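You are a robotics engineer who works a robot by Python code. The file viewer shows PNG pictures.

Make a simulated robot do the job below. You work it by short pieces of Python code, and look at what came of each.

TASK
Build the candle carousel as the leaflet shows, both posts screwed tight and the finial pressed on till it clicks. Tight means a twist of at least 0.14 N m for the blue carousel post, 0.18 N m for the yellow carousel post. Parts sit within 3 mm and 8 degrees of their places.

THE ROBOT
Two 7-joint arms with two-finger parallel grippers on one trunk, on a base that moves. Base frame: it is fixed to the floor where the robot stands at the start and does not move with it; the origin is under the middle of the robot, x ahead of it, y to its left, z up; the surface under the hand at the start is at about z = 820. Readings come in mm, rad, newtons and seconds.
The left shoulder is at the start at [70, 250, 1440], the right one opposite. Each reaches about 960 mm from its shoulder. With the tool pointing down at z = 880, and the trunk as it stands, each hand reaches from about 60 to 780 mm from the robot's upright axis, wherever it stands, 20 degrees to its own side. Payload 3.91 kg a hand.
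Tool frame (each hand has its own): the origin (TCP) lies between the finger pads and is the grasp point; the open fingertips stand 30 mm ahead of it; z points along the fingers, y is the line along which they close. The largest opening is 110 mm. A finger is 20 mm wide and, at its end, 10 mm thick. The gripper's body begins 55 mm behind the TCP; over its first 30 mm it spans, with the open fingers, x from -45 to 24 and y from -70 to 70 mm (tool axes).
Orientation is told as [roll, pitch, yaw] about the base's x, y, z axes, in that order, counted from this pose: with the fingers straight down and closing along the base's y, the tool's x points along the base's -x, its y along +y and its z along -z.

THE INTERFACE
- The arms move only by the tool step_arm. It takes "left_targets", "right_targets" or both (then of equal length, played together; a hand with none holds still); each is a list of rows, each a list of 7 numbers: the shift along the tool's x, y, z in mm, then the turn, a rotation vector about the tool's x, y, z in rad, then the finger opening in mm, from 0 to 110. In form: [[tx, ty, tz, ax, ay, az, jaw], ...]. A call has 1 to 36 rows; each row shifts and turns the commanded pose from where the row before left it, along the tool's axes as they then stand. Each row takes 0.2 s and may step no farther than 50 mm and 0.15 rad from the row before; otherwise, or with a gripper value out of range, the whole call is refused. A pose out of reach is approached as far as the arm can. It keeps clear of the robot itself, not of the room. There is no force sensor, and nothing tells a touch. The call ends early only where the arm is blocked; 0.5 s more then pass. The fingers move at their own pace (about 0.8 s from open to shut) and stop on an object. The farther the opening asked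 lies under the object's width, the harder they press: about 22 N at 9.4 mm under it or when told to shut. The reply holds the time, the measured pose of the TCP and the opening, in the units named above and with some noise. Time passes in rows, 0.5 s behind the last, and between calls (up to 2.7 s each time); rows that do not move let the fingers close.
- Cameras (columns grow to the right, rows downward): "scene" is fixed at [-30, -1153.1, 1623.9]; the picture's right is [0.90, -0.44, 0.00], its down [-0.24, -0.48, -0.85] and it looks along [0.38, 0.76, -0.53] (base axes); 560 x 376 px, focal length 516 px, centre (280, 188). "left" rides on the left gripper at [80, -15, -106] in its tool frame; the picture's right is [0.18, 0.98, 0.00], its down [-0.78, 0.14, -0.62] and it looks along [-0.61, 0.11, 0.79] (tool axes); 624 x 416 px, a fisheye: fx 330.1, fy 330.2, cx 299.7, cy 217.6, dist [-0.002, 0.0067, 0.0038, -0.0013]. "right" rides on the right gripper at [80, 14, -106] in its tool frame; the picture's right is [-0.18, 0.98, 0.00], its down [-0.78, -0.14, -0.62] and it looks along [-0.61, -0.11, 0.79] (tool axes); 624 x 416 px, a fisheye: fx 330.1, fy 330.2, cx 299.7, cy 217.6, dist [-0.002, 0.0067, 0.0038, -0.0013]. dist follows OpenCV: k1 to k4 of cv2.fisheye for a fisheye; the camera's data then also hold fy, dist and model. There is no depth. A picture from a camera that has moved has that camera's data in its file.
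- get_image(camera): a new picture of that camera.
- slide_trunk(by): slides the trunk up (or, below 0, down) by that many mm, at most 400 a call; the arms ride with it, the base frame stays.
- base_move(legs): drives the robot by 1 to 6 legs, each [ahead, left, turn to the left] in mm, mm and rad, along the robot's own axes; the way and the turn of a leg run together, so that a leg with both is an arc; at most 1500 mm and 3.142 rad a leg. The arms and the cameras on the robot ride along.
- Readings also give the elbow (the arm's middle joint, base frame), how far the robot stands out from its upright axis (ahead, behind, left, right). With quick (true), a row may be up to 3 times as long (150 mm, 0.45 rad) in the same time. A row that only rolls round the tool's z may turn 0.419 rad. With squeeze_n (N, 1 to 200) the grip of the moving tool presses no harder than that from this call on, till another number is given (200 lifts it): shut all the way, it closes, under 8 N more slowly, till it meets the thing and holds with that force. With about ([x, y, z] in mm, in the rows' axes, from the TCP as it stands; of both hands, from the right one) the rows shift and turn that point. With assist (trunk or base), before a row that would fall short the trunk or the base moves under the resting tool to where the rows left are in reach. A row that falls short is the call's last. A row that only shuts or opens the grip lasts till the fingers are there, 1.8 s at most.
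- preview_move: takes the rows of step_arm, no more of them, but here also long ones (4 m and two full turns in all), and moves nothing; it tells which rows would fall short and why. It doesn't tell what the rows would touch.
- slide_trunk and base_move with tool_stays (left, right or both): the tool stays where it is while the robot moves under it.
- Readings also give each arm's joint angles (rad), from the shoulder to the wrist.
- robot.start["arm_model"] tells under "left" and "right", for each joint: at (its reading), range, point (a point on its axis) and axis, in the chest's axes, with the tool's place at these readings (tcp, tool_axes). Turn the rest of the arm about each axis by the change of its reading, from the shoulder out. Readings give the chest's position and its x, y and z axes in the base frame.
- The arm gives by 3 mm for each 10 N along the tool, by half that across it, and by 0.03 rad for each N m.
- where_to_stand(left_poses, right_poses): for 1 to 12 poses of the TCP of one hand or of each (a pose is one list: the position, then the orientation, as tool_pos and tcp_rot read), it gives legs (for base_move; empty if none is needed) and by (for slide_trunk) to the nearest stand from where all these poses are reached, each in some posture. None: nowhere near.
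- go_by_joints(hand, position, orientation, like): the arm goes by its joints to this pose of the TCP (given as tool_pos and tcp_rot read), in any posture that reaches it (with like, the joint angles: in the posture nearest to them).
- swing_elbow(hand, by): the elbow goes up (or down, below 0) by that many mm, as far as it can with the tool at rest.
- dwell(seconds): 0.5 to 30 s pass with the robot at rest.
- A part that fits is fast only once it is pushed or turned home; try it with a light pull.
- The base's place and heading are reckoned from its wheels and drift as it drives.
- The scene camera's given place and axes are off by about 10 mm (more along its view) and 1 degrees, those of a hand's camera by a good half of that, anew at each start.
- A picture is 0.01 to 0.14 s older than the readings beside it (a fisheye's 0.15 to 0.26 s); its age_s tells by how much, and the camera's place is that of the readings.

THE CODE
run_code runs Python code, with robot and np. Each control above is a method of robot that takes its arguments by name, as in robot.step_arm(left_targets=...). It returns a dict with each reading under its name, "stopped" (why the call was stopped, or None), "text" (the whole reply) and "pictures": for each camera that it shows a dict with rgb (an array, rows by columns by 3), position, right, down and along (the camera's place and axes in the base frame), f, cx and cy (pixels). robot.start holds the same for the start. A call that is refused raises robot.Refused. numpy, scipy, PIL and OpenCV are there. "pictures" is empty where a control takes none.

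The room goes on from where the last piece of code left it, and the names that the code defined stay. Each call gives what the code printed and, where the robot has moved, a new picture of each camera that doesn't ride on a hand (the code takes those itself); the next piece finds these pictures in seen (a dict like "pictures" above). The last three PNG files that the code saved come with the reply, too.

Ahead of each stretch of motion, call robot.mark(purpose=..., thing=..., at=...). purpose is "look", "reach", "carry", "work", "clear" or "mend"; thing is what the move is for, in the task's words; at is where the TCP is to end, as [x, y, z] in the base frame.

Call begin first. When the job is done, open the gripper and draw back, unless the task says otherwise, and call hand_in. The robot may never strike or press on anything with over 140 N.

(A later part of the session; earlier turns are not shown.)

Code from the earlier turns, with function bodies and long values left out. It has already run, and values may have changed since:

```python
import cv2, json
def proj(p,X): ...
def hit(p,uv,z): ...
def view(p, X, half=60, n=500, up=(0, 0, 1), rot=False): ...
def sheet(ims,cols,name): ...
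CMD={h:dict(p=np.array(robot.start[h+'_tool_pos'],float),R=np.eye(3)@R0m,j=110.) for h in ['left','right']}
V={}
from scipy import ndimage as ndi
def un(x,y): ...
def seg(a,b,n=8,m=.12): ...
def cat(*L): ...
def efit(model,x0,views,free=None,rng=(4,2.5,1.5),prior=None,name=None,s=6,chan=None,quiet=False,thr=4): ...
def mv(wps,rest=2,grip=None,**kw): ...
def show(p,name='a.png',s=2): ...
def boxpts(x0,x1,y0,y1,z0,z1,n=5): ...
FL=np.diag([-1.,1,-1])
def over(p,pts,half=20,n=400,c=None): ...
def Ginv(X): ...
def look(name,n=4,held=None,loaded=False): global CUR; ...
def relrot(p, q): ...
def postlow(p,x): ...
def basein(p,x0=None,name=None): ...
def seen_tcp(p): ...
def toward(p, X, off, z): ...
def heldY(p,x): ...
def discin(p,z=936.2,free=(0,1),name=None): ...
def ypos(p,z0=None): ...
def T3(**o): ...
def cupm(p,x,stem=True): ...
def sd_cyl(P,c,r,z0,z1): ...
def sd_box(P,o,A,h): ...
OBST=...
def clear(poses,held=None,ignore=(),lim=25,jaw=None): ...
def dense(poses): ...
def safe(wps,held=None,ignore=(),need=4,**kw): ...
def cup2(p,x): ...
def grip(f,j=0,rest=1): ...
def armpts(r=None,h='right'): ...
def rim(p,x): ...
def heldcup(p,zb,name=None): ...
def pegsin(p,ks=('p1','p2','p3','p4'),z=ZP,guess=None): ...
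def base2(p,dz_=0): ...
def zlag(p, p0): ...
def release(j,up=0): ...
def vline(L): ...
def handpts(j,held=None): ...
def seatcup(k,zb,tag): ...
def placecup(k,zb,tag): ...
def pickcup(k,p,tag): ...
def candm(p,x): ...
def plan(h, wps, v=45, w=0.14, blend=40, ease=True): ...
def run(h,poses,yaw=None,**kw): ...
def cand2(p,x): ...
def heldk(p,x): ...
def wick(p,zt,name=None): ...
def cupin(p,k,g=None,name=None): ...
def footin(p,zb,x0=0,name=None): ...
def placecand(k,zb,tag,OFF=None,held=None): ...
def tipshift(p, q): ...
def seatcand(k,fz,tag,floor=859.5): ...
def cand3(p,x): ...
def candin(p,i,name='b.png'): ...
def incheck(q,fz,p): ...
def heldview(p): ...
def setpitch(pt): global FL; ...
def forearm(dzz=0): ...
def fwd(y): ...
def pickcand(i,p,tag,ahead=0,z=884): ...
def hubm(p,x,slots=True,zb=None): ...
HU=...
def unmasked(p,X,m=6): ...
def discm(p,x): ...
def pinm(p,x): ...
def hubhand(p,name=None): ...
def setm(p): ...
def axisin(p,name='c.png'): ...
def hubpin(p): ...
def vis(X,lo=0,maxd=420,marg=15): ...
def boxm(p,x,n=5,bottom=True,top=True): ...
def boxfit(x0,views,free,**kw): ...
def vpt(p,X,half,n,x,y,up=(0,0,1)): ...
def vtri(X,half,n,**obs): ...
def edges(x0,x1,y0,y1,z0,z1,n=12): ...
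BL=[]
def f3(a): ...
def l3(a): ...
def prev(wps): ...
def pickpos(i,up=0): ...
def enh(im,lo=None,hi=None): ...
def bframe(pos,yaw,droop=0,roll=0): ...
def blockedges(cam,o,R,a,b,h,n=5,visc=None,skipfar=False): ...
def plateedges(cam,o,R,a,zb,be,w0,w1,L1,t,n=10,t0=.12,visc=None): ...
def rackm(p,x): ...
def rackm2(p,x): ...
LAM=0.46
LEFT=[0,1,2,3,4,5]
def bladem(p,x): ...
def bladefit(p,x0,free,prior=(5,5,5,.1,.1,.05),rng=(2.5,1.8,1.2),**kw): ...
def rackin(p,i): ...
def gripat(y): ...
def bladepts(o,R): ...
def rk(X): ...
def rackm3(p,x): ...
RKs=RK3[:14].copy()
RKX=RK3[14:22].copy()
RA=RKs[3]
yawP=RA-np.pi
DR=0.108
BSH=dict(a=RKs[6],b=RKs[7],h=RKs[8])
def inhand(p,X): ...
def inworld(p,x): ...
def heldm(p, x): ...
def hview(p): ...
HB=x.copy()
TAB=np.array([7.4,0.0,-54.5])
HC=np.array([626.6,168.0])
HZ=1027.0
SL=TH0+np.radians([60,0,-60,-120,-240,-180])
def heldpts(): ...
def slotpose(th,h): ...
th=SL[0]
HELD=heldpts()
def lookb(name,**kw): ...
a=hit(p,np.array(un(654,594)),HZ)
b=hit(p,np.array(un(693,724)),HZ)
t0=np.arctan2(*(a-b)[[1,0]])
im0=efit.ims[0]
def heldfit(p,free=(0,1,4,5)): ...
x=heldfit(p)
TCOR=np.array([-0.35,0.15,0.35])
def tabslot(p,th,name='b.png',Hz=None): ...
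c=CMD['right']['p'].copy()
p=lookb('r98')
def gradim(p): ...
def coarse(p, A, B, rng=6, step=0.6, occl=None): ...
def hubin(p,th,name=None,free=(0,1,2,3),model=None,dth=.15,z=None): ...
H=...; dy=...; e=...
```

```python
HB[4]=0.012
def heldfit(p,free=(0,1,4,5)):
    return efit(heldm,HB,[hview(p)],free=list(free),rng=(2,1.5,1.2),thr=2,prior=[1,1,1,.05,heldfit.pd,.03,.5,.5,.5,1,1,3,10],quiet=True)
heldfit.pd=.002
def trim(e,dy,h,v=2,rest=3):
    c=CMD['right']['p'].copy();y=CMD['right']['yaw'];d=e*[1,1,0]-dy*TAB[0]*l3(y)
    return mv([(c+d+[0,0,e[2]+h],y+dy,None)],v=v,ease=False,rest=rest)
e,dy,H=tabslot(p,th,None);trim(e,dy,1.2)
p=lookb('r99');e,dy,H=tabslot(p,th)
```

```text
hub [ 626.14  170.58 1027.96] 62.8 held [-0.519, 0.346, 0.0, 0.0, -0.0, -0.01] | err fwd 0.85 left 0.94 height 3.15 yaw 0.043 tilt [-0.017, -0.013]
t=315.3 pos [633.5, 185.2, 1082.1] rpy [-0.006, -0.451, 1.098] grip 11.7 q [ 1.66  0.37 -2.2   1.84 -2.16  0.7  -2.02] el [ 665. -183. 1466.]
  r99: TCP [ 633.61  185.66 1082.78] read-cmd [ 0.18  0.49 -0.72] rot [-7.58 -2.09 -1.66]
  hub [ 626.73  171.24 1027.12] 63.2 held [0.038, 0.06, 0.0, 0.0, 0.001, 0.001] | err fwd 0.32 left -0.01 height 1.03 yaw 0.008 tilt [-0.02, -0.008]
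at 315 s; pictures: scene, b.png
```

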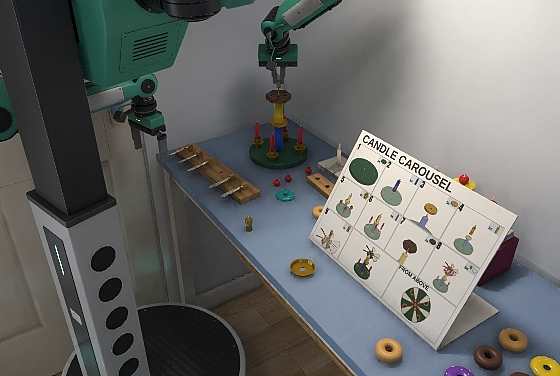

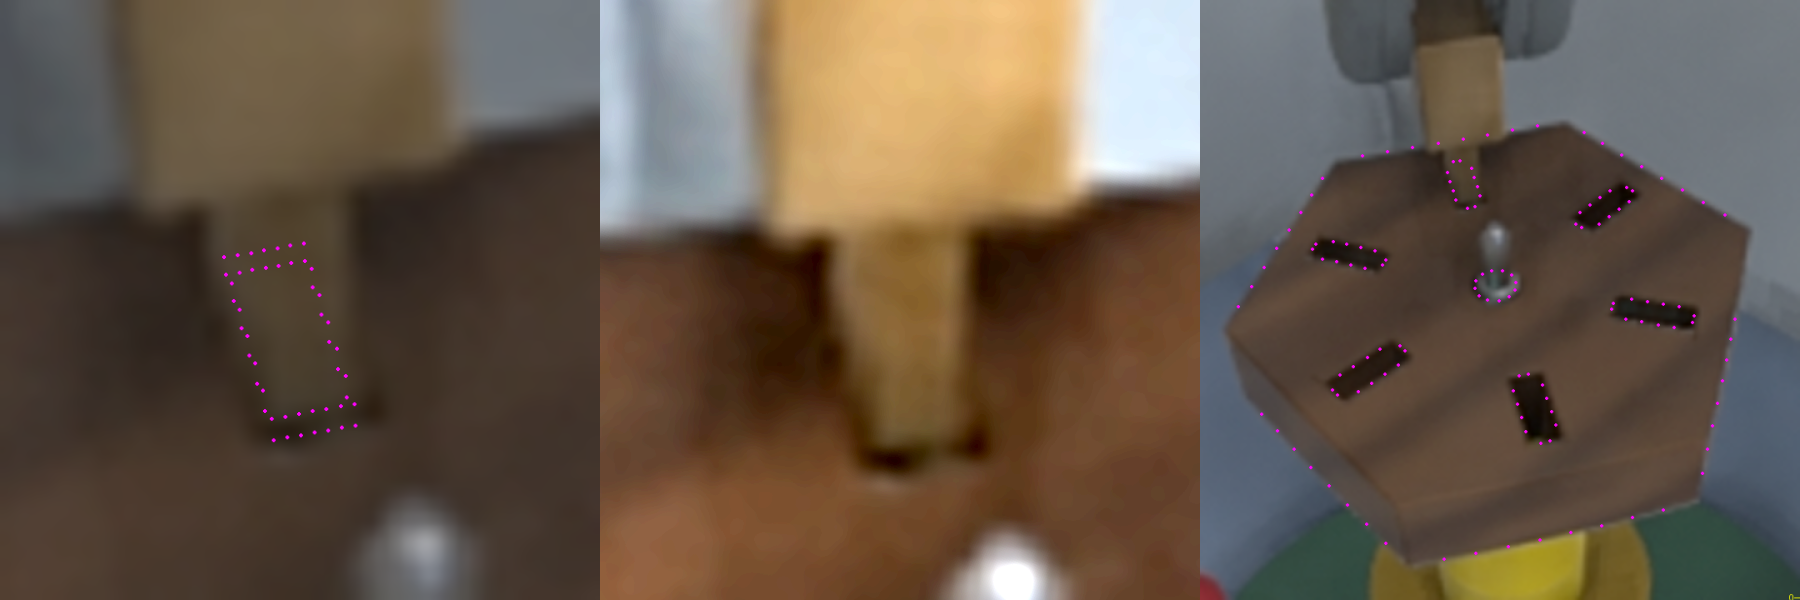

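```python
def enter(e,d,v=1.5,rest=2):
    c=CMD['right']['p'].copy();s=e*[1,1,0]
    return mv([(c+s+[0,0,-.2],None,None),(c+s+[0,0,-d],None,None)],v=v,ease=False,rest=rest,blend=.1)
def chk(p,q):
    # hub seen in the hand: how far the hand moved against the hub, minus commanded
    a=hubin(q,th);b=hubin(p,th);d=(p['P']-b[:3])-(q['P']-a[:3])-(p['cmd'][0]-q['cmd'][0]);print('  moved minus commanded',d)
enter(e,4.5);q=p
p=lookb('r100');heldfit.pd=.03;e,dy,H=tabslot(p,th);heldfit.pd=.002;chk(p,q)
sheet([enh(view(v,inworld(v,[7,0,-30]),32,600)) for v in(q,p)],2,'c.png')
```

```text
t=316.6 pos [635.1, 185.0, 1078.9] rpy [-0.006, -0.449, 1.098] grip 11.7 q [ 1.65  0.37 -2.21  1.84 -2.16  0.7  -2.02] el [ 663. -187. 1463.]
  r100: TCP [ 633.87  185.16 1079.01] read-cmd [ 0.33 -0.59  0.31] rot [-9.27 -0.29 -2.43]
  hub [ 626.52  171.55 1027.42] 62.5 held [0.202, 0.161, 0.0, 0.0, 0.04, -0.008] | err fwd 2.00 left 0.62 height -3.00 yaw -0.004 tilt [-0.061, -0.016]
  moved minus commanded [ 0.31 -1.08  0.44]
at 317 s; pictures: scene, b.png, c.png
```

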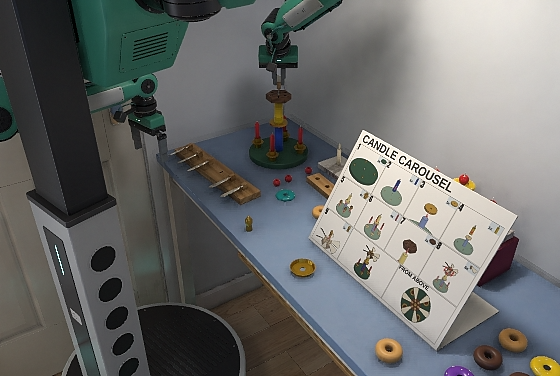

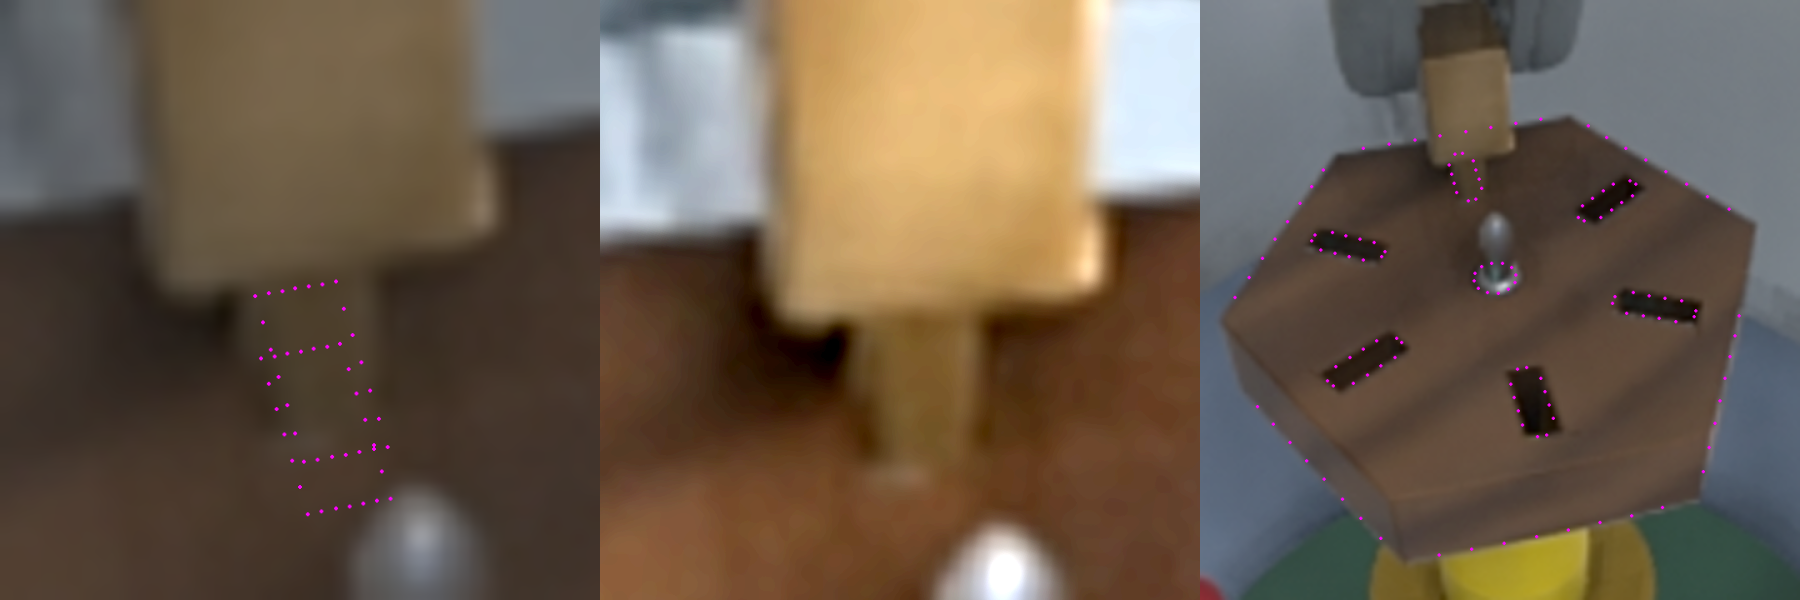

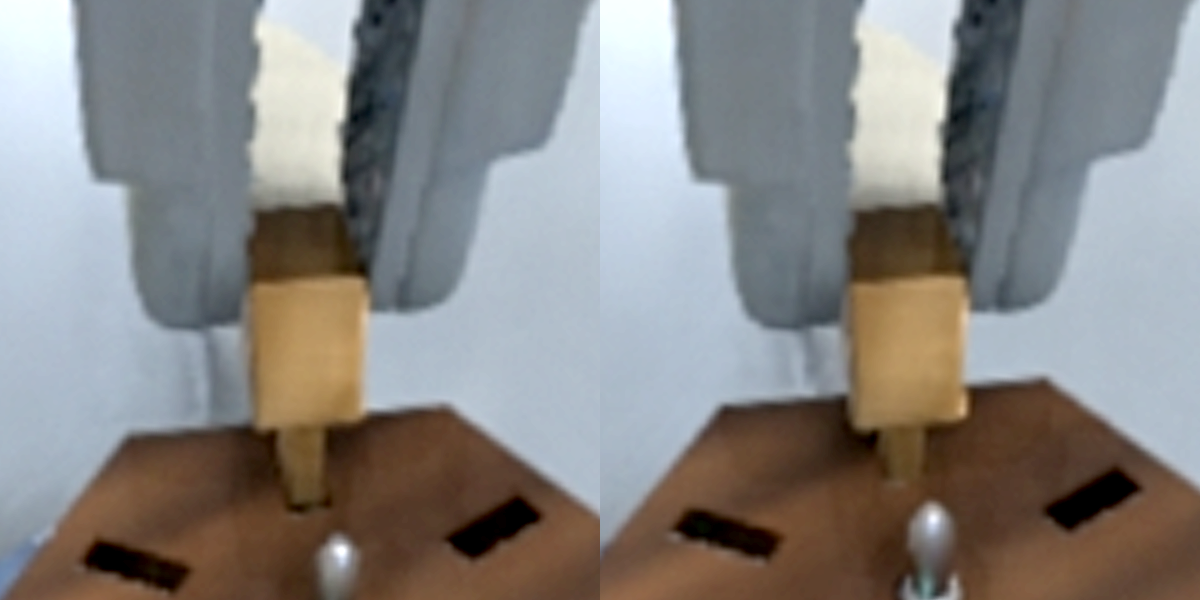

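```python
c=CMD['right']['p'].copy();s=0.5*f3(th)+0.3*l3(th)
mv([(c+s+[0,0,-3],None,None),(c+s+[0,0,-11.5],None,None)],v=2,ease=False,rest=2,blend=.5);q=p
p=lookb('r101');heldm.tab=False;heldfit.pd=.03;e,dy,H=tabslot(p,th);heldfit.pd=.002;heldm.tab=True;chk(p,q)
sheet([enh(view(v,inworld(v,[7,0,-30]),32,600)) for v in(q,p)],2,'c.png')
```

```text
t=318.5 pos [634.0, 184.9, 1070.4] rpy [-0.006, -0.451, 1.098] grip 11.7 q [ 1.63  0.37 -2.21  1.82 -2.18  0.7  -2.02] el [ 666. -180. 1456.]
  r101: TCP [ 633.05  185.9  1069.16] read-cmd [-0.75 -0.34  2.62] rot [-7.34 -1.69 -1.03]
  hub [ 626.54  171.72 1026.78] 63.3 held [0.437, -0.244, 0.0, 0.0, 0.065, 0.003] | err fwd 2.34 left -0.02 height -12.14 yaw 0.009 tilt [-0.084, -0.005]
  moved minus commanded [-0.8  -0.02  2.29]
at 319 s; pictures: scene, b.png, c.png
```

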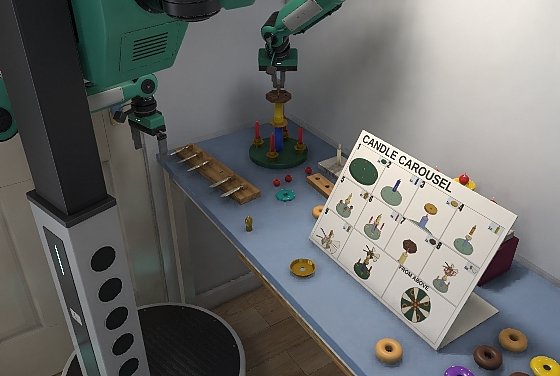

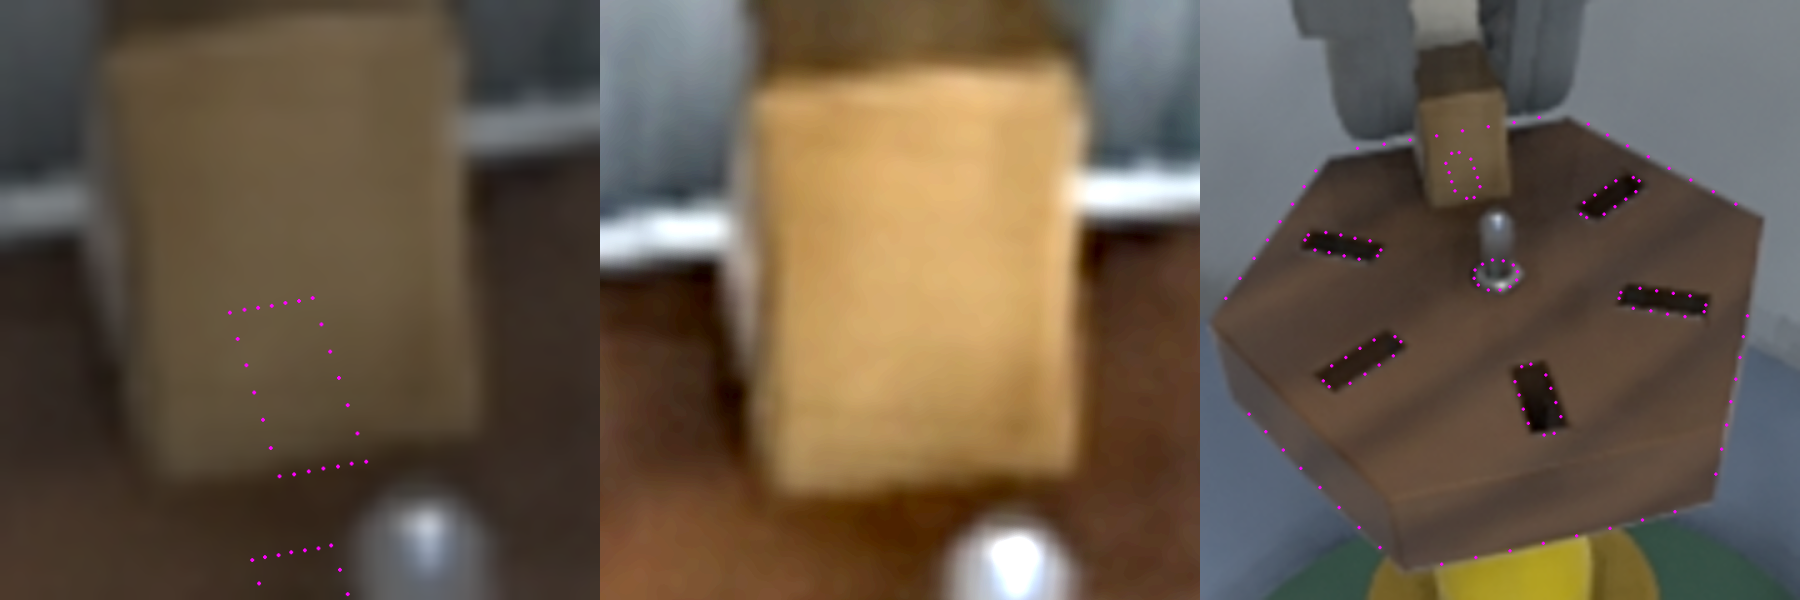

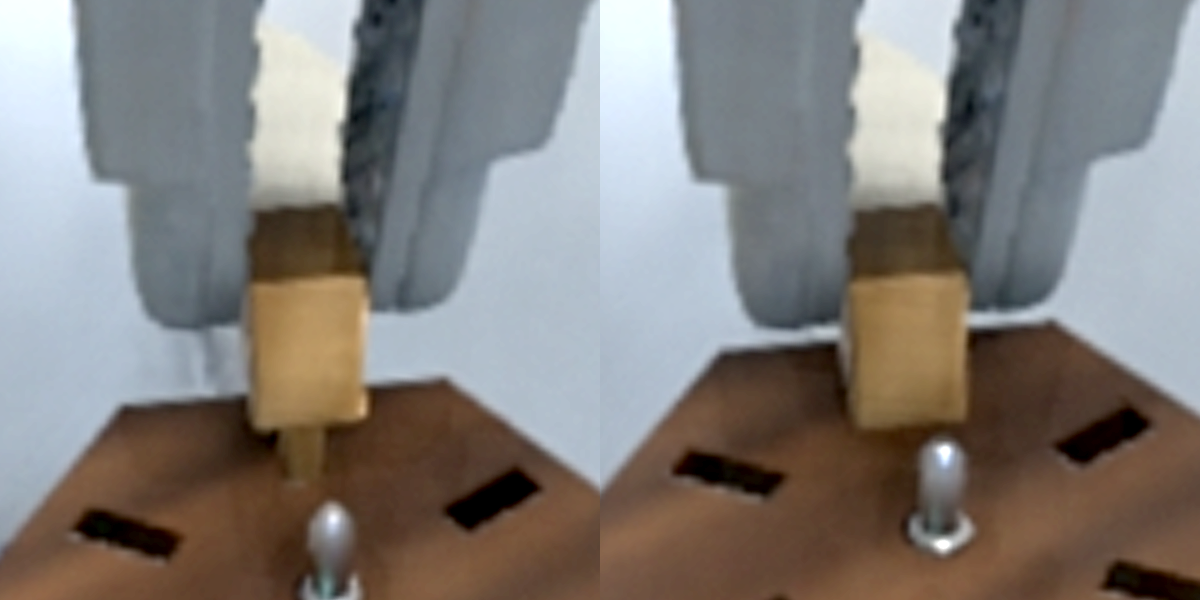

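```python
robot.mark(purpose='clear',thing='blade',at=slotpose(th,25).tolist())
release(16,up=2.0);mv([],rest=1);q=p
p=lookb('r102');heldm.tab=False;heldfit.pd=.05;e,dy,H=tabslot(p,th);heldfit.pd=.002;heldm.tab=True;chk(p,q)
sheet([enh(view(v,inworld(v,[7,0,-30]),32,600)) for v in(q,p)],2,'c.png')
```

```text
t=319.3 pos [634.1, 186.5, 1070.2] rpy [-0.006, -0.461, 1.098] grip 16.0 q [ 1.63  0.37 -2.2   1.83 -2.2   0.7  -2.01] el [ 664. -187. 1455.]
t=319.5 pos [633.9, 186.2, 1070.4] rpy [-0.006, -0.461, 1.098] grip 16.0 q [ 1.63  0.37 -2.2   1.83 -2.2   0.7  -2.01] el [ 664. -187. 1455.]
  r102: TCP [ 633.23  186.12 1070.15] read-cmd [-0.5  -0.04  1.21] rot [ 0.24 -5.83 -1.52]
  hub [ 625.92  169.89 1028.18] 63.2 held [0.361, -0.387, 0.0, 0.0, 0.081, 0.008] | err fwd 0.33 left -0.28 height -12.47 yaw 0.007 tilt [-0.093, -0.001]
  moved minus commanded [ 0.8   2.05 -2.41]
at 320 s; pictures: scene, b.png, c.png
```

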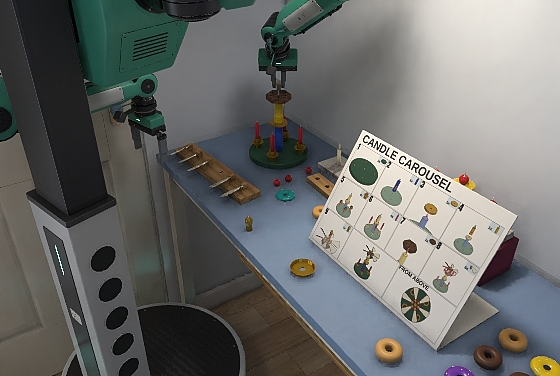

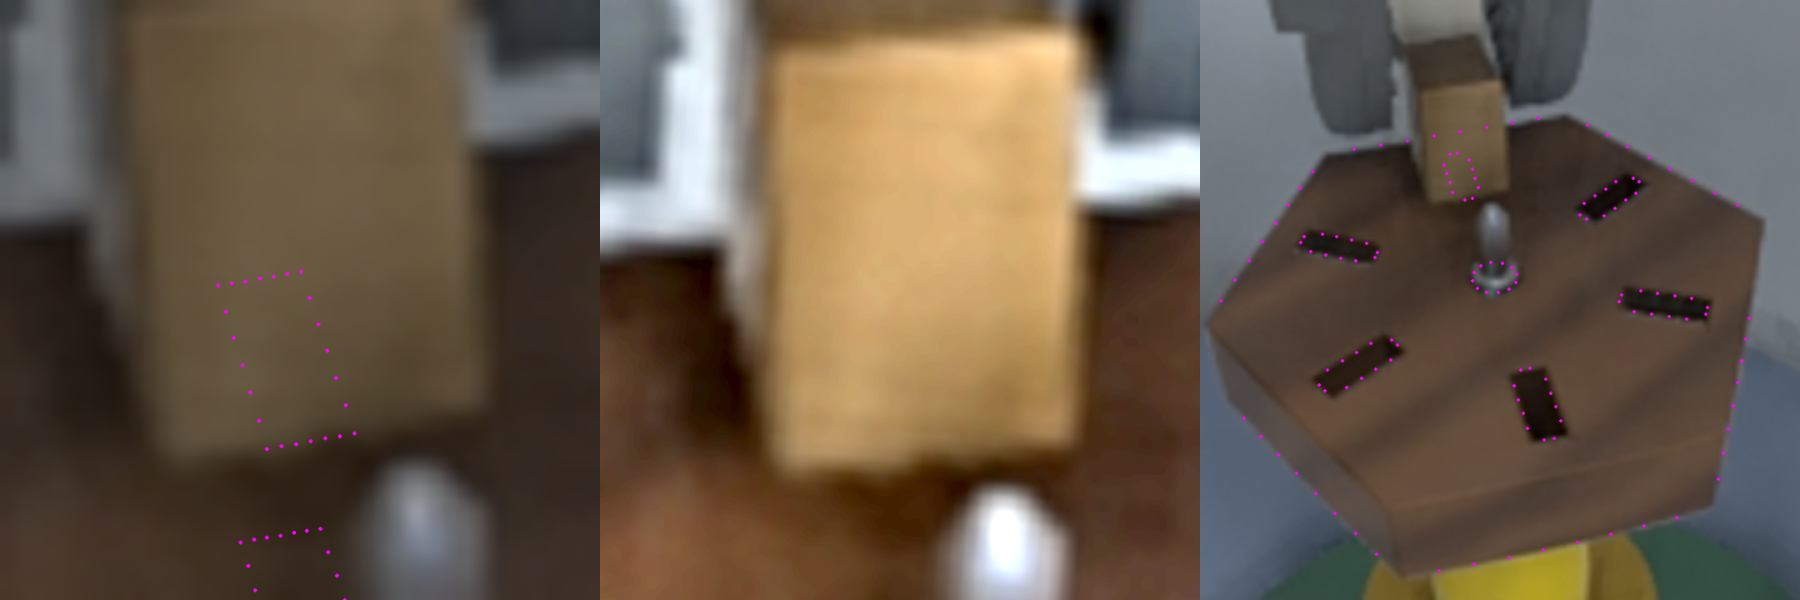

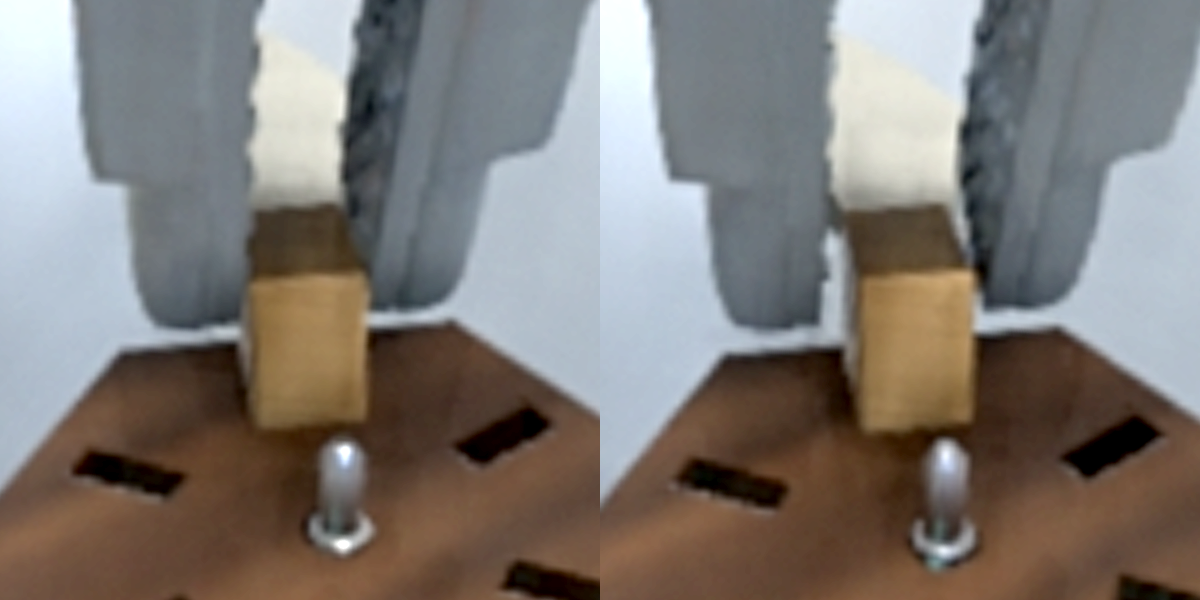

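```python
from scipy.spatial import cKDTree
PLACED=[]
def placedframe(t,H=None):
    c=np.r_[HC,HZ] if H is None else H[:3]
    return bframe(c+24.6*f3(t)+[0,0,19.0],t,0.08)
def addplaced(t):
    PLACED.append(t);P=np.concatenate([densblade(*placedframe(a)) for a in PLACED]);T=cKDTree(P);OBST['blades']=lambda Q:T.query(Q)[0]
def densblade(o,R):
    P=[boxpts(-8,8,-6,6,-18,0,2)]
    for x in np.arange(8,76.1,2):
        w=6.7+(min(x,64)-8)*13.6/56;P.append(np.array([[x,s*w*.9,-5.4+s*w*.44+.8] for s in np.linspace(-1,1,15)]))
    return o+np.concatenate(P)@R.T
addplaced(SL[0])
GB=np.array([-6.1,0,24.0])
def rackm4(p,x):
    xx=np.r_[x[:3],RKs[3:]];A,B=rackm(p,xx) if LEFT else (np.zeros((0,3)),)*2
    zr,xr,xf,ye,xs0,xs1,sw,ys=RKX;o=np.r_[x[:2],x[2]-RKs[2]+zr]+2*RKs[4]*l3(RA);u=f3(yawP);v=l3(yawP);W=lambda a,b:o+a*u+b*v;L=[(A,B),seg(W(xr,150),W(xr,-210),30,.02)]
    for i in range(6):
        yy=(2-i)*RKs[4]
        if i not in LEFT and i!=rackm4.held: L+=[seg(W(xs0,yy-sw),W(xs0,yy+sw),4,.3),seg(W(xs1,yy-sw),W(xs1,yy+sw),4,.3),seg(W(xs0,yy-sw),W(xs1,yy-sw),7,.15),seg(W(xs0,yy+sw),W(xs1,yy+sw),7,.15),seg(W(xf,yy-15),W(xf,yy+15),4)]
    L.append(seg(W(xr,ye),W(xf,ye),8))
    return cat(*L)
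rackm4.held=None
def rackin(p,i):
    rackm.ids=lambda p:LEFT
    x=RKs[:3].copy();s,d=coarse(p,*rackm4(p,x),rng=5);x[:2]+=d
    x=efit(rackm4,x,[p],rng=(2.5,1.8,1.2),thr=2,prior=[3,3,1.],quiet=True);off=x-RKs[:3];im=efit.ims[0]
    y=bladefit(p,np.r_[BL[i][:3]+off,yawP,DR,0],[0,1,3],prior=(.5,.7,5,.05,.1,.03),rng=(1.8,1.2))
    print('  rack offset',off,'block dev',y[:3]-BL[i][:3]-off,'yaw',round(y[3]-yawP,3),'| block in hand',inhand(p,y[:3]),'by rack',inhand(p,BL[i][:3]+off))
    sheet([cv2.resize(efit.ims[0],(624,624))[:624],cv2.resize(over(p,rackm4(p,x)[0],200,800,c=y[:3]),(624,624))],2,'b.png');rackin.off=off
    return y
def topick(i,corr=(0,0,0)):
    c=CMD['right']['p'].copy();y0=CMD['right']['yaw'];G_=gripat(np.r_[BL[i][:3],yawP,DR,0])
    mv([(c+[0,0,22],None,None)],v=12,ease=False,rest=0)
    robot.mark(purpose='reach',thing='blade',at=G_.tolist())
    far=G_+14*f3(yawP)
    m1=c*.55+Ginv(far)*.45;m1[2]=1112
    wps=[(m1,y0+(yawP-y0)*.45,22),(Ginv(far+[0,0,175]),y0+(yawP-y0)*.9,None,DR-LAM),(Ginv(G_+[0,0,40]),yawP,None),(Ginv(G_)+corr,None,None)]
    return wps
wps=topick(1)
safe(wps,ignore=('rack',),blend=50,rest=3)
p=look('r103');y=rackin(p,1);print('grip error',gripat(y)-p['P'])
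```

```text
t=320.3 pos [632.9, 186.7, 1091.9] rpy [-0.006, -0.461, 1.098] grip 16.0 q [ 1.67  0.38 -2.19  1.86 -2.15  0.71 -2.03] el [ 666. -190. 1472.]
  clearances {'pin': 21.0, 'blades': 14.4}
t=327.4 pos [426.1, 56.9, 884.8] rpy [0.001, -0.351, -2.925] grip 21.9 q [ 0.88  0.48 -1.8   1.76 -1.96  1.21  1.55] el [ 586. -258. 1204.]
  r103: TCP [425.71  57.17 883.95] read-cmd [-0.28 -1.08 -0.06] rot [ 0.96 -2.04  1.35]
  rack offset [-1.29 -0.32  0.1 ] block dev [-0.01 -0.09  0.  ] yaw -0.001 | block in hand [  7.09  -0.63 -23.75] by rack [  7.06  -0.72 -23.75]
grip error [-1.1   0.36  0.14]
at 327 s; pictures: scene, b.png
```

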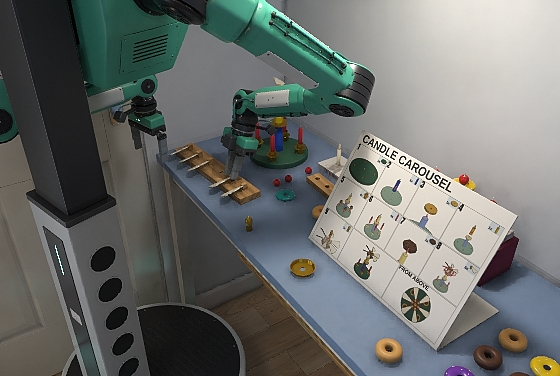

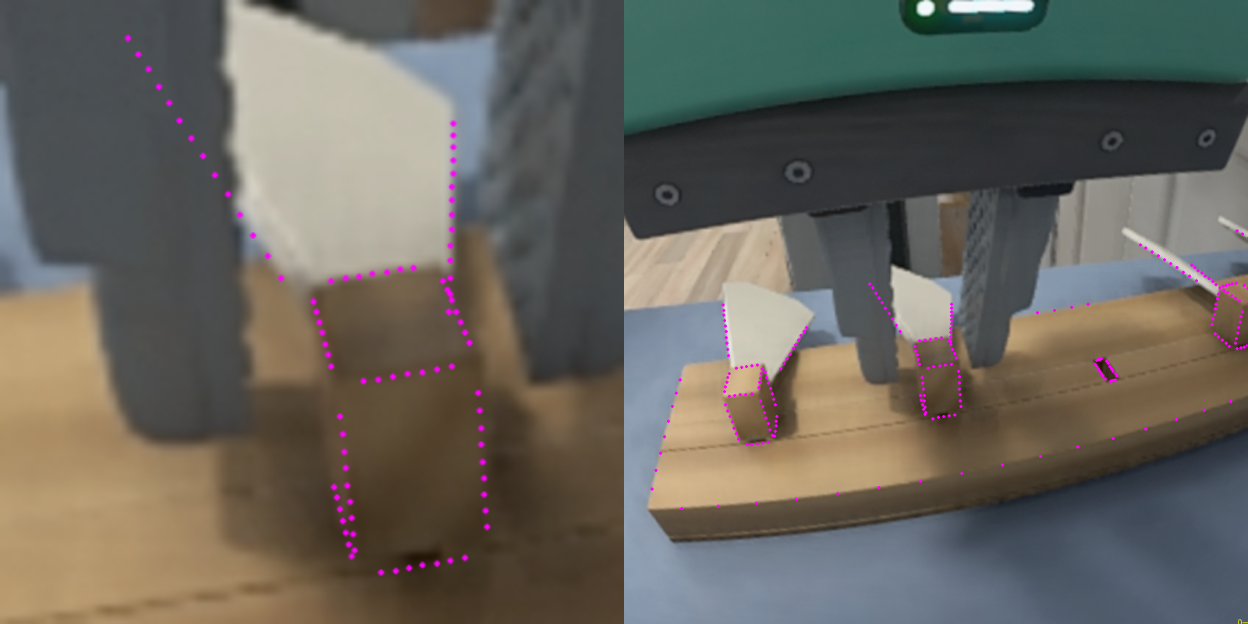

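```python
e=gripat(y)-p['P']+0.2*f3(yawP)
mv([(CMD['right']['p']+e,None,17)],v=3,ease=False,rest=3)
p=look('r104');y=rackin(p,1);print('grip error',gripat(y)-p['P'])
```

```text
t=328.3 pos [423.7, 58.2, 883.5] rpy [0.001, -0.351, -2.925] grip 16.9 q [ 0.87  0.48 -1.8   1.76 -1.96  1.2   1.55] el [ 584. -254. 1202.]
  r104: TCP [424.3   57.53 883.68] read-cmd [-0.44 -1.03 -0.65] rot [ 0.84 -0.61  0.61]
  rack offset [-1.15 -0.18  0.18] block dev [-0.23 -0.04  0.  ] yaw 0.017 | block in hand [  5.77  -0.17 -23.54] by rack [  5.54  -0.16 -23.56]
grip error [0.21 0.25 0.5 ]
at 328 s; pictures: scene, b.png
```

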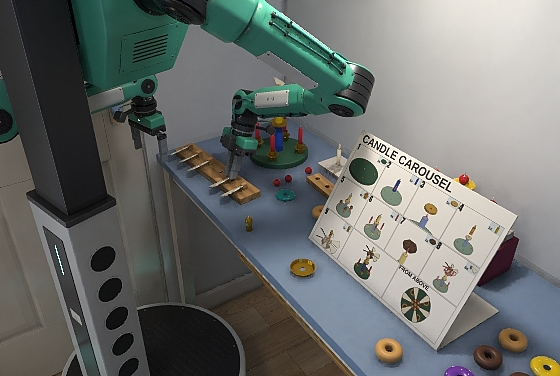

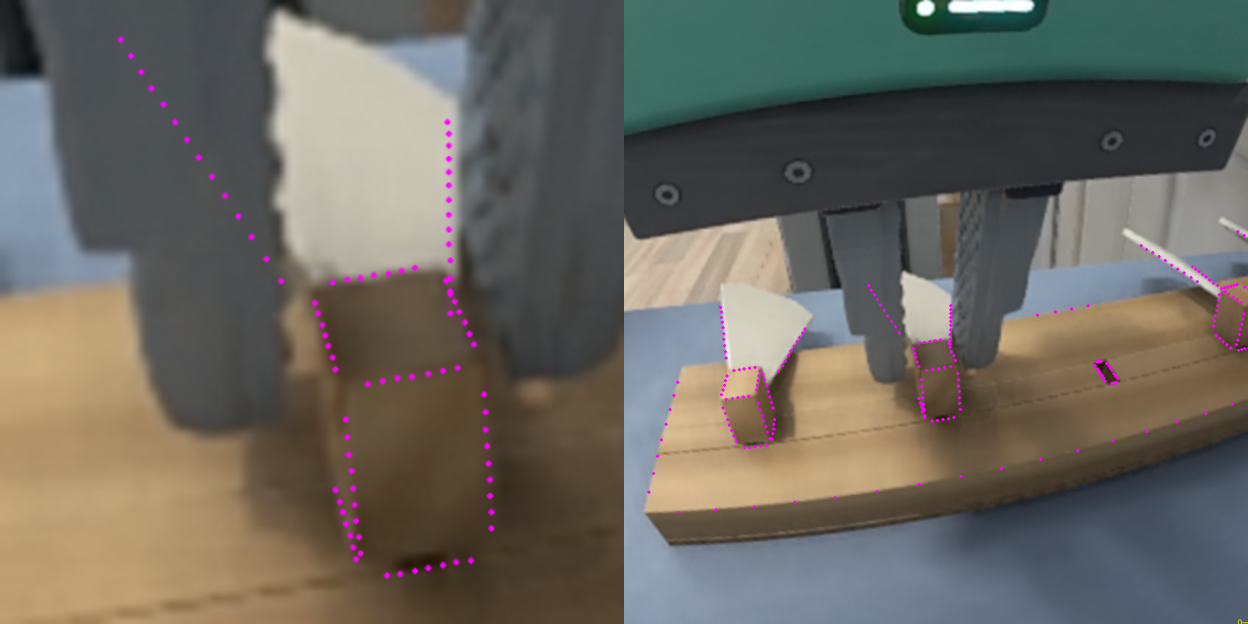

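```python
def closeb(name,i,up=0.):
    global HB
    c=CMD['right'];pp=c['p']+[0,0,up];run('right',[(pp,c['R'],0)]*3,squeeze_n=8)
    p=look(name);y=rackin(p,i);o=inhand(p,BL[i][:3]+rackin.off)
    HB=HB.copy();HB[:3]=o+[.35,-o[1],0];HB[3:6]=0
    heldm.tab=False;heldfit.pd=.02;x=heldfit(p,(0,1,4,5));heldfit.pd=.002;heldm.tab=True;print('  held',np.round(x[:6],3).tolist())
    sheet([cv2.resize(efit.ims[0],(600,600)),enh(view(p,inworld(p,[7,0,-30]),32,600))],2,'c.png');return p
p=closeb('r105',1,0.4)
```

```text
t=329.7 pos [425.3, 56.9, 882.9] rpy [-0.001, -0.354, -2.923] grip 11.4 q [ 0.87  0.48 -1.79  1.76 -1.95  1.2   1.55] el [ 585. -257. 1203.]
  r105: TCP [424.86  57.14 883.63] read-cmd [ 0.34 -1.58 -1.27] rot [2.85 1.38 2.16]
  rack offset [-1.45 -0.48 -0.9 ] block dev [-0.71  0.48  0.  ] yaw -0.093 | block in hand [  7.02  -1.02 -24.45] by rack [  6.43  -0.39 -24.51]
  held [7.282, -0.101, -24.511, 0.0, -0.013, 0.006]
at 330 s; pictures: scene, b.png, c.png
```

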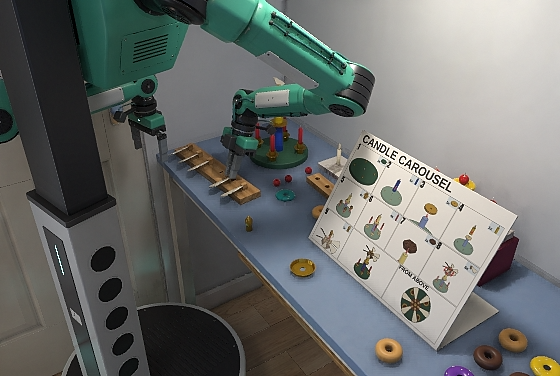

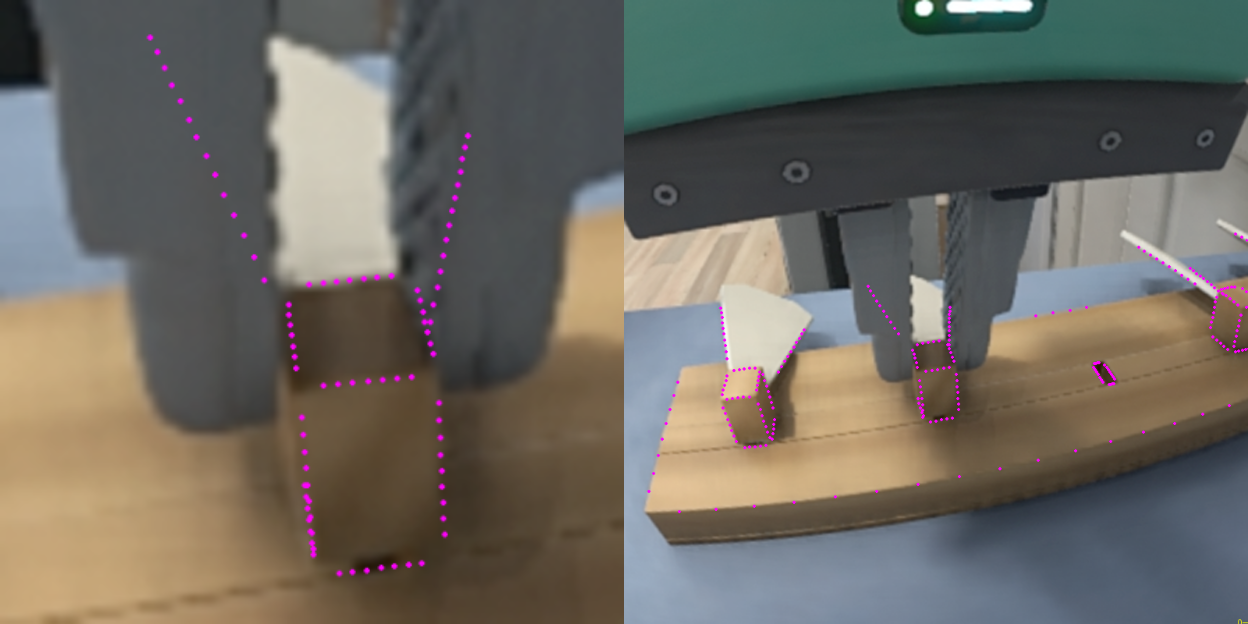

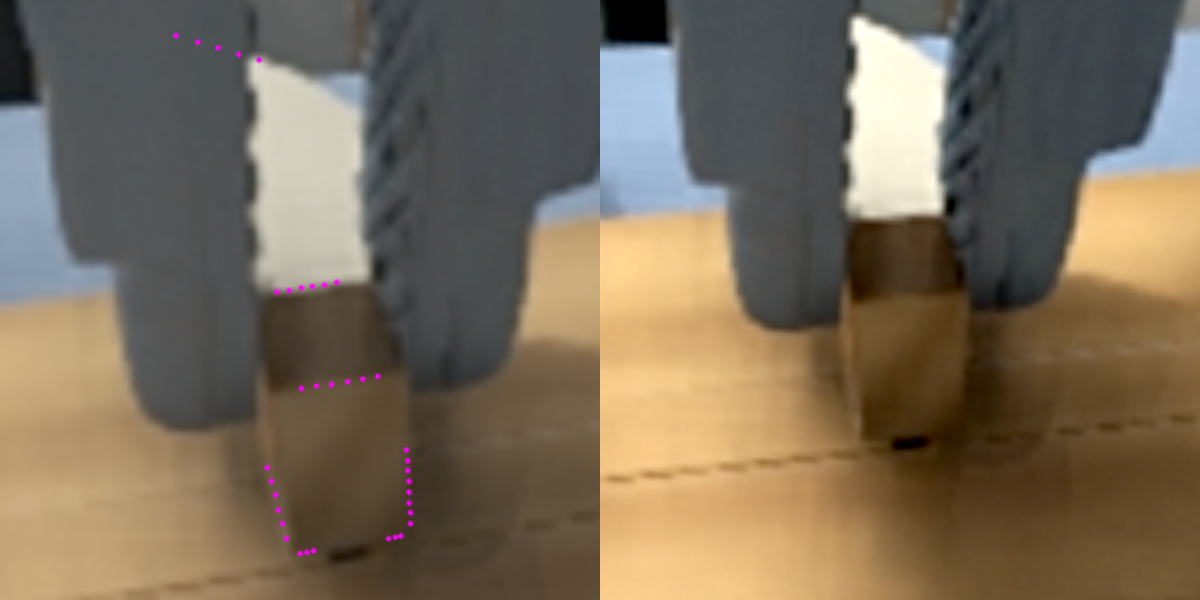

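```python
LEFT.remove(1);rackm4.held=1
def rackonly(p):
    rackm.ids=lambda p:LEFT
    x=efit(rackm4,RKs[:3]+rackin.off,[p],rng=(2.5,1.8,1.2),thr=2,prior=[3,3,1.],quiet=True);return x-RKs[:3]
for k in('r103','r104','r105'): print(k,inhand(V[k],BL[1][:3]+rackonly(V[k])))
def setheld(p,z):
    global HB,TAB,HELD
    HB[2]=z;heldm.tab=False;HB[:6]=heldfit(p,(0,1))[:6];heldm.tab=True;HB[4]=0.008
    TAB=HB[:3]+[0,0,-HB[8]-HB[11]]+TCOR;HELD=heldpts();print('  held',HB[:3],'tab',TAB)
setheld(p,-24.0)
def toslot(th,h=11,corr=(0,0,0)):
    robot.mark(purpose='carry',thing='blade',at=slotpose(th,-13).tolist())
    c=CMD['right']['p'].copy();y0=CMD['right']['yaw']
    mv([(c+1.0*f3(yawP)+[0,0,18],None,None)],v=9,ease=False,rest=0)
    S=Ginv(slotpose(th,h))+corr;m=c*.3+S*.7;m[2]=S[2]+42
    return [(c+10*f3(yawP)+[0,0,205],y0+(th-y0)*.12,None,-.4),(m,y0+(th-y0)*.72,None,-LAM-.012),(S+[0,0,24],y0+(th-y0)*.97,None),(S,th,None)]
th=SL[1];wps=toslot(th)
safe(wps,held=HELD,ignore=('rack',),blend=60,rest=3)
p=lookb('r106');show(p,'a.png')
```

```text
r103 [  7.06  -0.73 -23.76]
r104 [  5.54  -0.14 -23.61]
r105 [  6.41  -0.43 -24.52]
  held [  6.61   0.2  -24.  ] tab [  6.26   0.35 -55.36]
t=330.7 pos [424.7, 57.4, 902.6] rpy [0.001, -0.355, -2.923] grip 11.4 q [ 0.89  0.49 -1.78  1.81 -1.94  1.23  1.57] el [ 591. -261. 1207.]
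  clearances {'post': 23.8, 'pin': 15.3, 'hub': 8.4, 'blades': 6.4}
t=336.1 pos [643.2, 167.6, 1091.8] rpy [-0.003, -0.472, 0.048] grip 11.4 q [ 1.58  0.28 -2.07  1.81 -2.15  1.29 -1.05] el [ 660. -150. 1436.]
  r106: TCP [ 642.9   168.14 1092.56] read-cmd [-0.59 -0.96 -1.12] rot [-0.94 -1.33 -2.47]
at 336 s; pictures: scene, a.png
```

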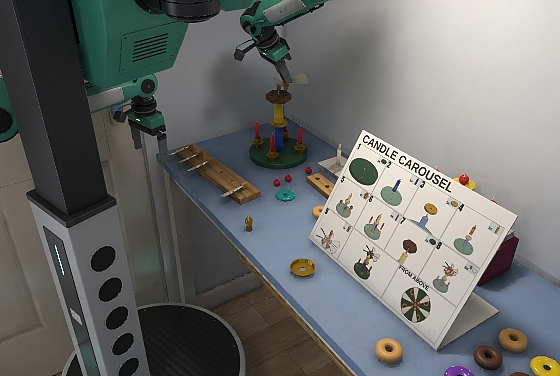

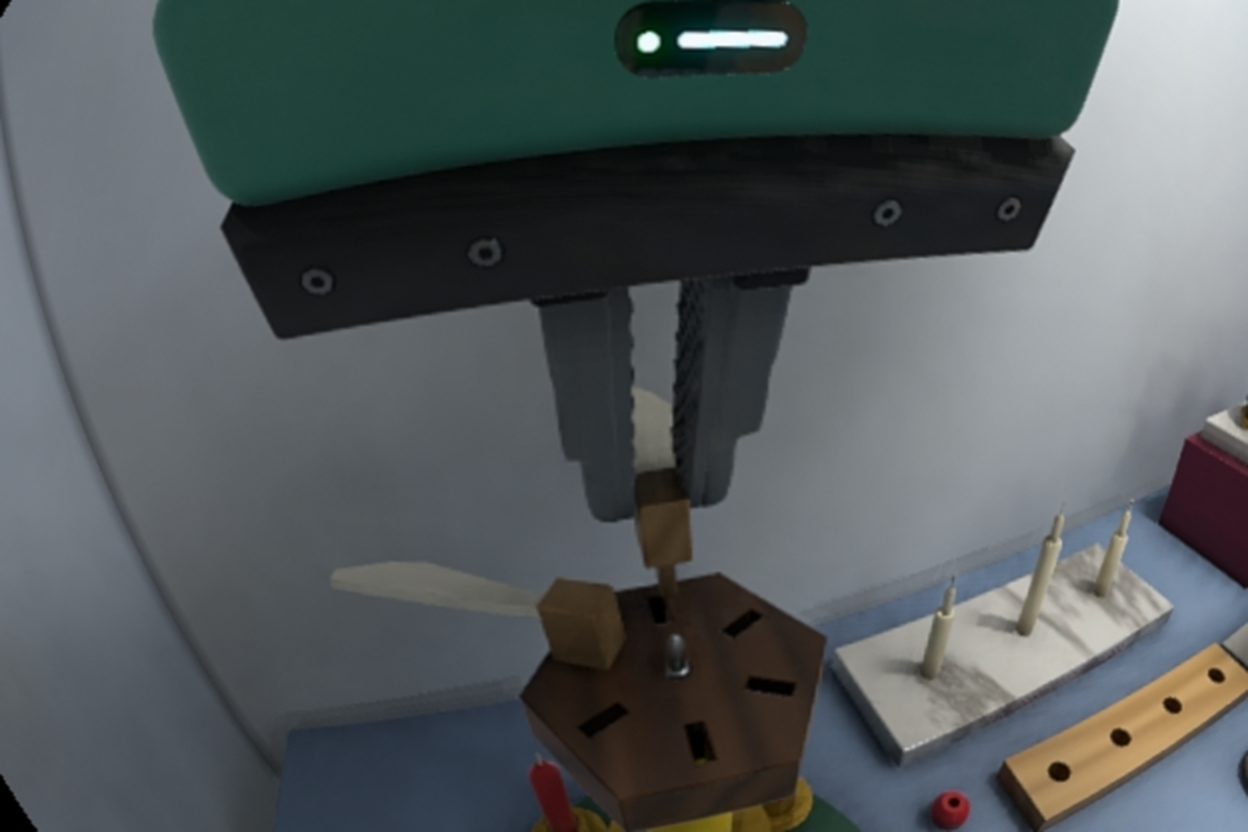

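```python
def maskplaced(p,H,skip=()):
    m=p['mask'].astype(np.uint8) if 'mask0' not in p else p['mask0'].astype(np.uint8);p['mask0']=m>0
    for t in PLACED:
        if t in skip: continue
        t2=t+((H[3]-t+np.pi/6)%(np.pi/3)-np.pi/6);o,R=placedframe(t2,H)
        for b in(o+boxpts(-8,8,-6,6,-18.5,0,4)@R.T,bladepts(o,R)[-75:]):
            mm=np.zeros_like(m);cv2.fillConvexPoly(mm,cv2.convexHull(np.clip(proj(p,b),-500,1200).astype(np.int32)),1);m=m|cv2.dilate(mm,np.ones((5,5),np.uint8))
    p['mask']=m>0
def hubin(p,th,name=None,free=(0,1,2,3),dth=.12,z=None):
    best=None;z=HZ+.5 if z is None else z
    if 'mask0' in p: p['mask']=p['mask0']
    for t in th+np.arange(-dth,dth+.001,.03):
        x=np.r_[HC,z,t,HU[4:]];A,B=hubm(p,x)
        BB=[blockedges(p['position'],*placedframe(a+t-th,x),7.8,5.7,18.3,n=4) for a in PLACED]
        A,B=cat((A,B),*BB);s,d=coarse(p,A,B);x[:2]+=d
        if best is None or s>best[0]: best=(s,x)
    maskplaced(p,best[1])
    return efit(hubm,best[1],[p],free=list(free),rng=(2.5,1.8,1.2),quiet=True,name=name,prior=[5,5,1.,.3]+[1]*6,thr=2.)
e,dy,H=tabslot(p,th)
def seat(p,t,H):
    q=dict(p);q['mask']=p['mask0'];t2=t+((H[3]-t+np.pi/6)%(np.pi/3)-np.pi/6);o,R=placedframe(t2,H);old=dict(BSH);BSH['h']=18.3
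    y=bladefit(q,np.r_[o,t2,.08,0],[0,1,2,3,4,5],prior=(.4,.4,3,.1,.1,.05));BSH.update(old);o,R=bframe(y[:3],*y[3:]);b=o+R@[0,0,-18.3]-H[:3]
    print(f"  blade at {np.degrees(t):.0f}: foot r {b@f3(t2):.1f} side {b@l3(t2):.1f} up {b[2]:.1f} yaw {np.degrees(y[3]-t2):.1f} droop {np.degrees(y[4]):.1f} roll {np.degrees(y[5]):.1f}");return efit.ims[0]
im=seat(p,PLACED[0],H);sheet([cv2.resize(im,(800,800)),enh(view(p,placedframe(PLACED[0],H)[0]-[0,0,10],22,800))],2,'c.png')
```

```text
hub [ 627.65  169.64 1027.62] 3.3 held [-0.131, -0.234, 0.0, 0.0, 0.021, -0.002] | err fwd 1.99 left 2.56 height 9.66 yaw 0.012 tilt [-0.017, -0.005]
  blade at 63: foot r 22.8 side 0.8 up 1.7 yaw -2.0 droop 6.0 roll 0.6
at 336 s; pictures: b.png, c.png
```

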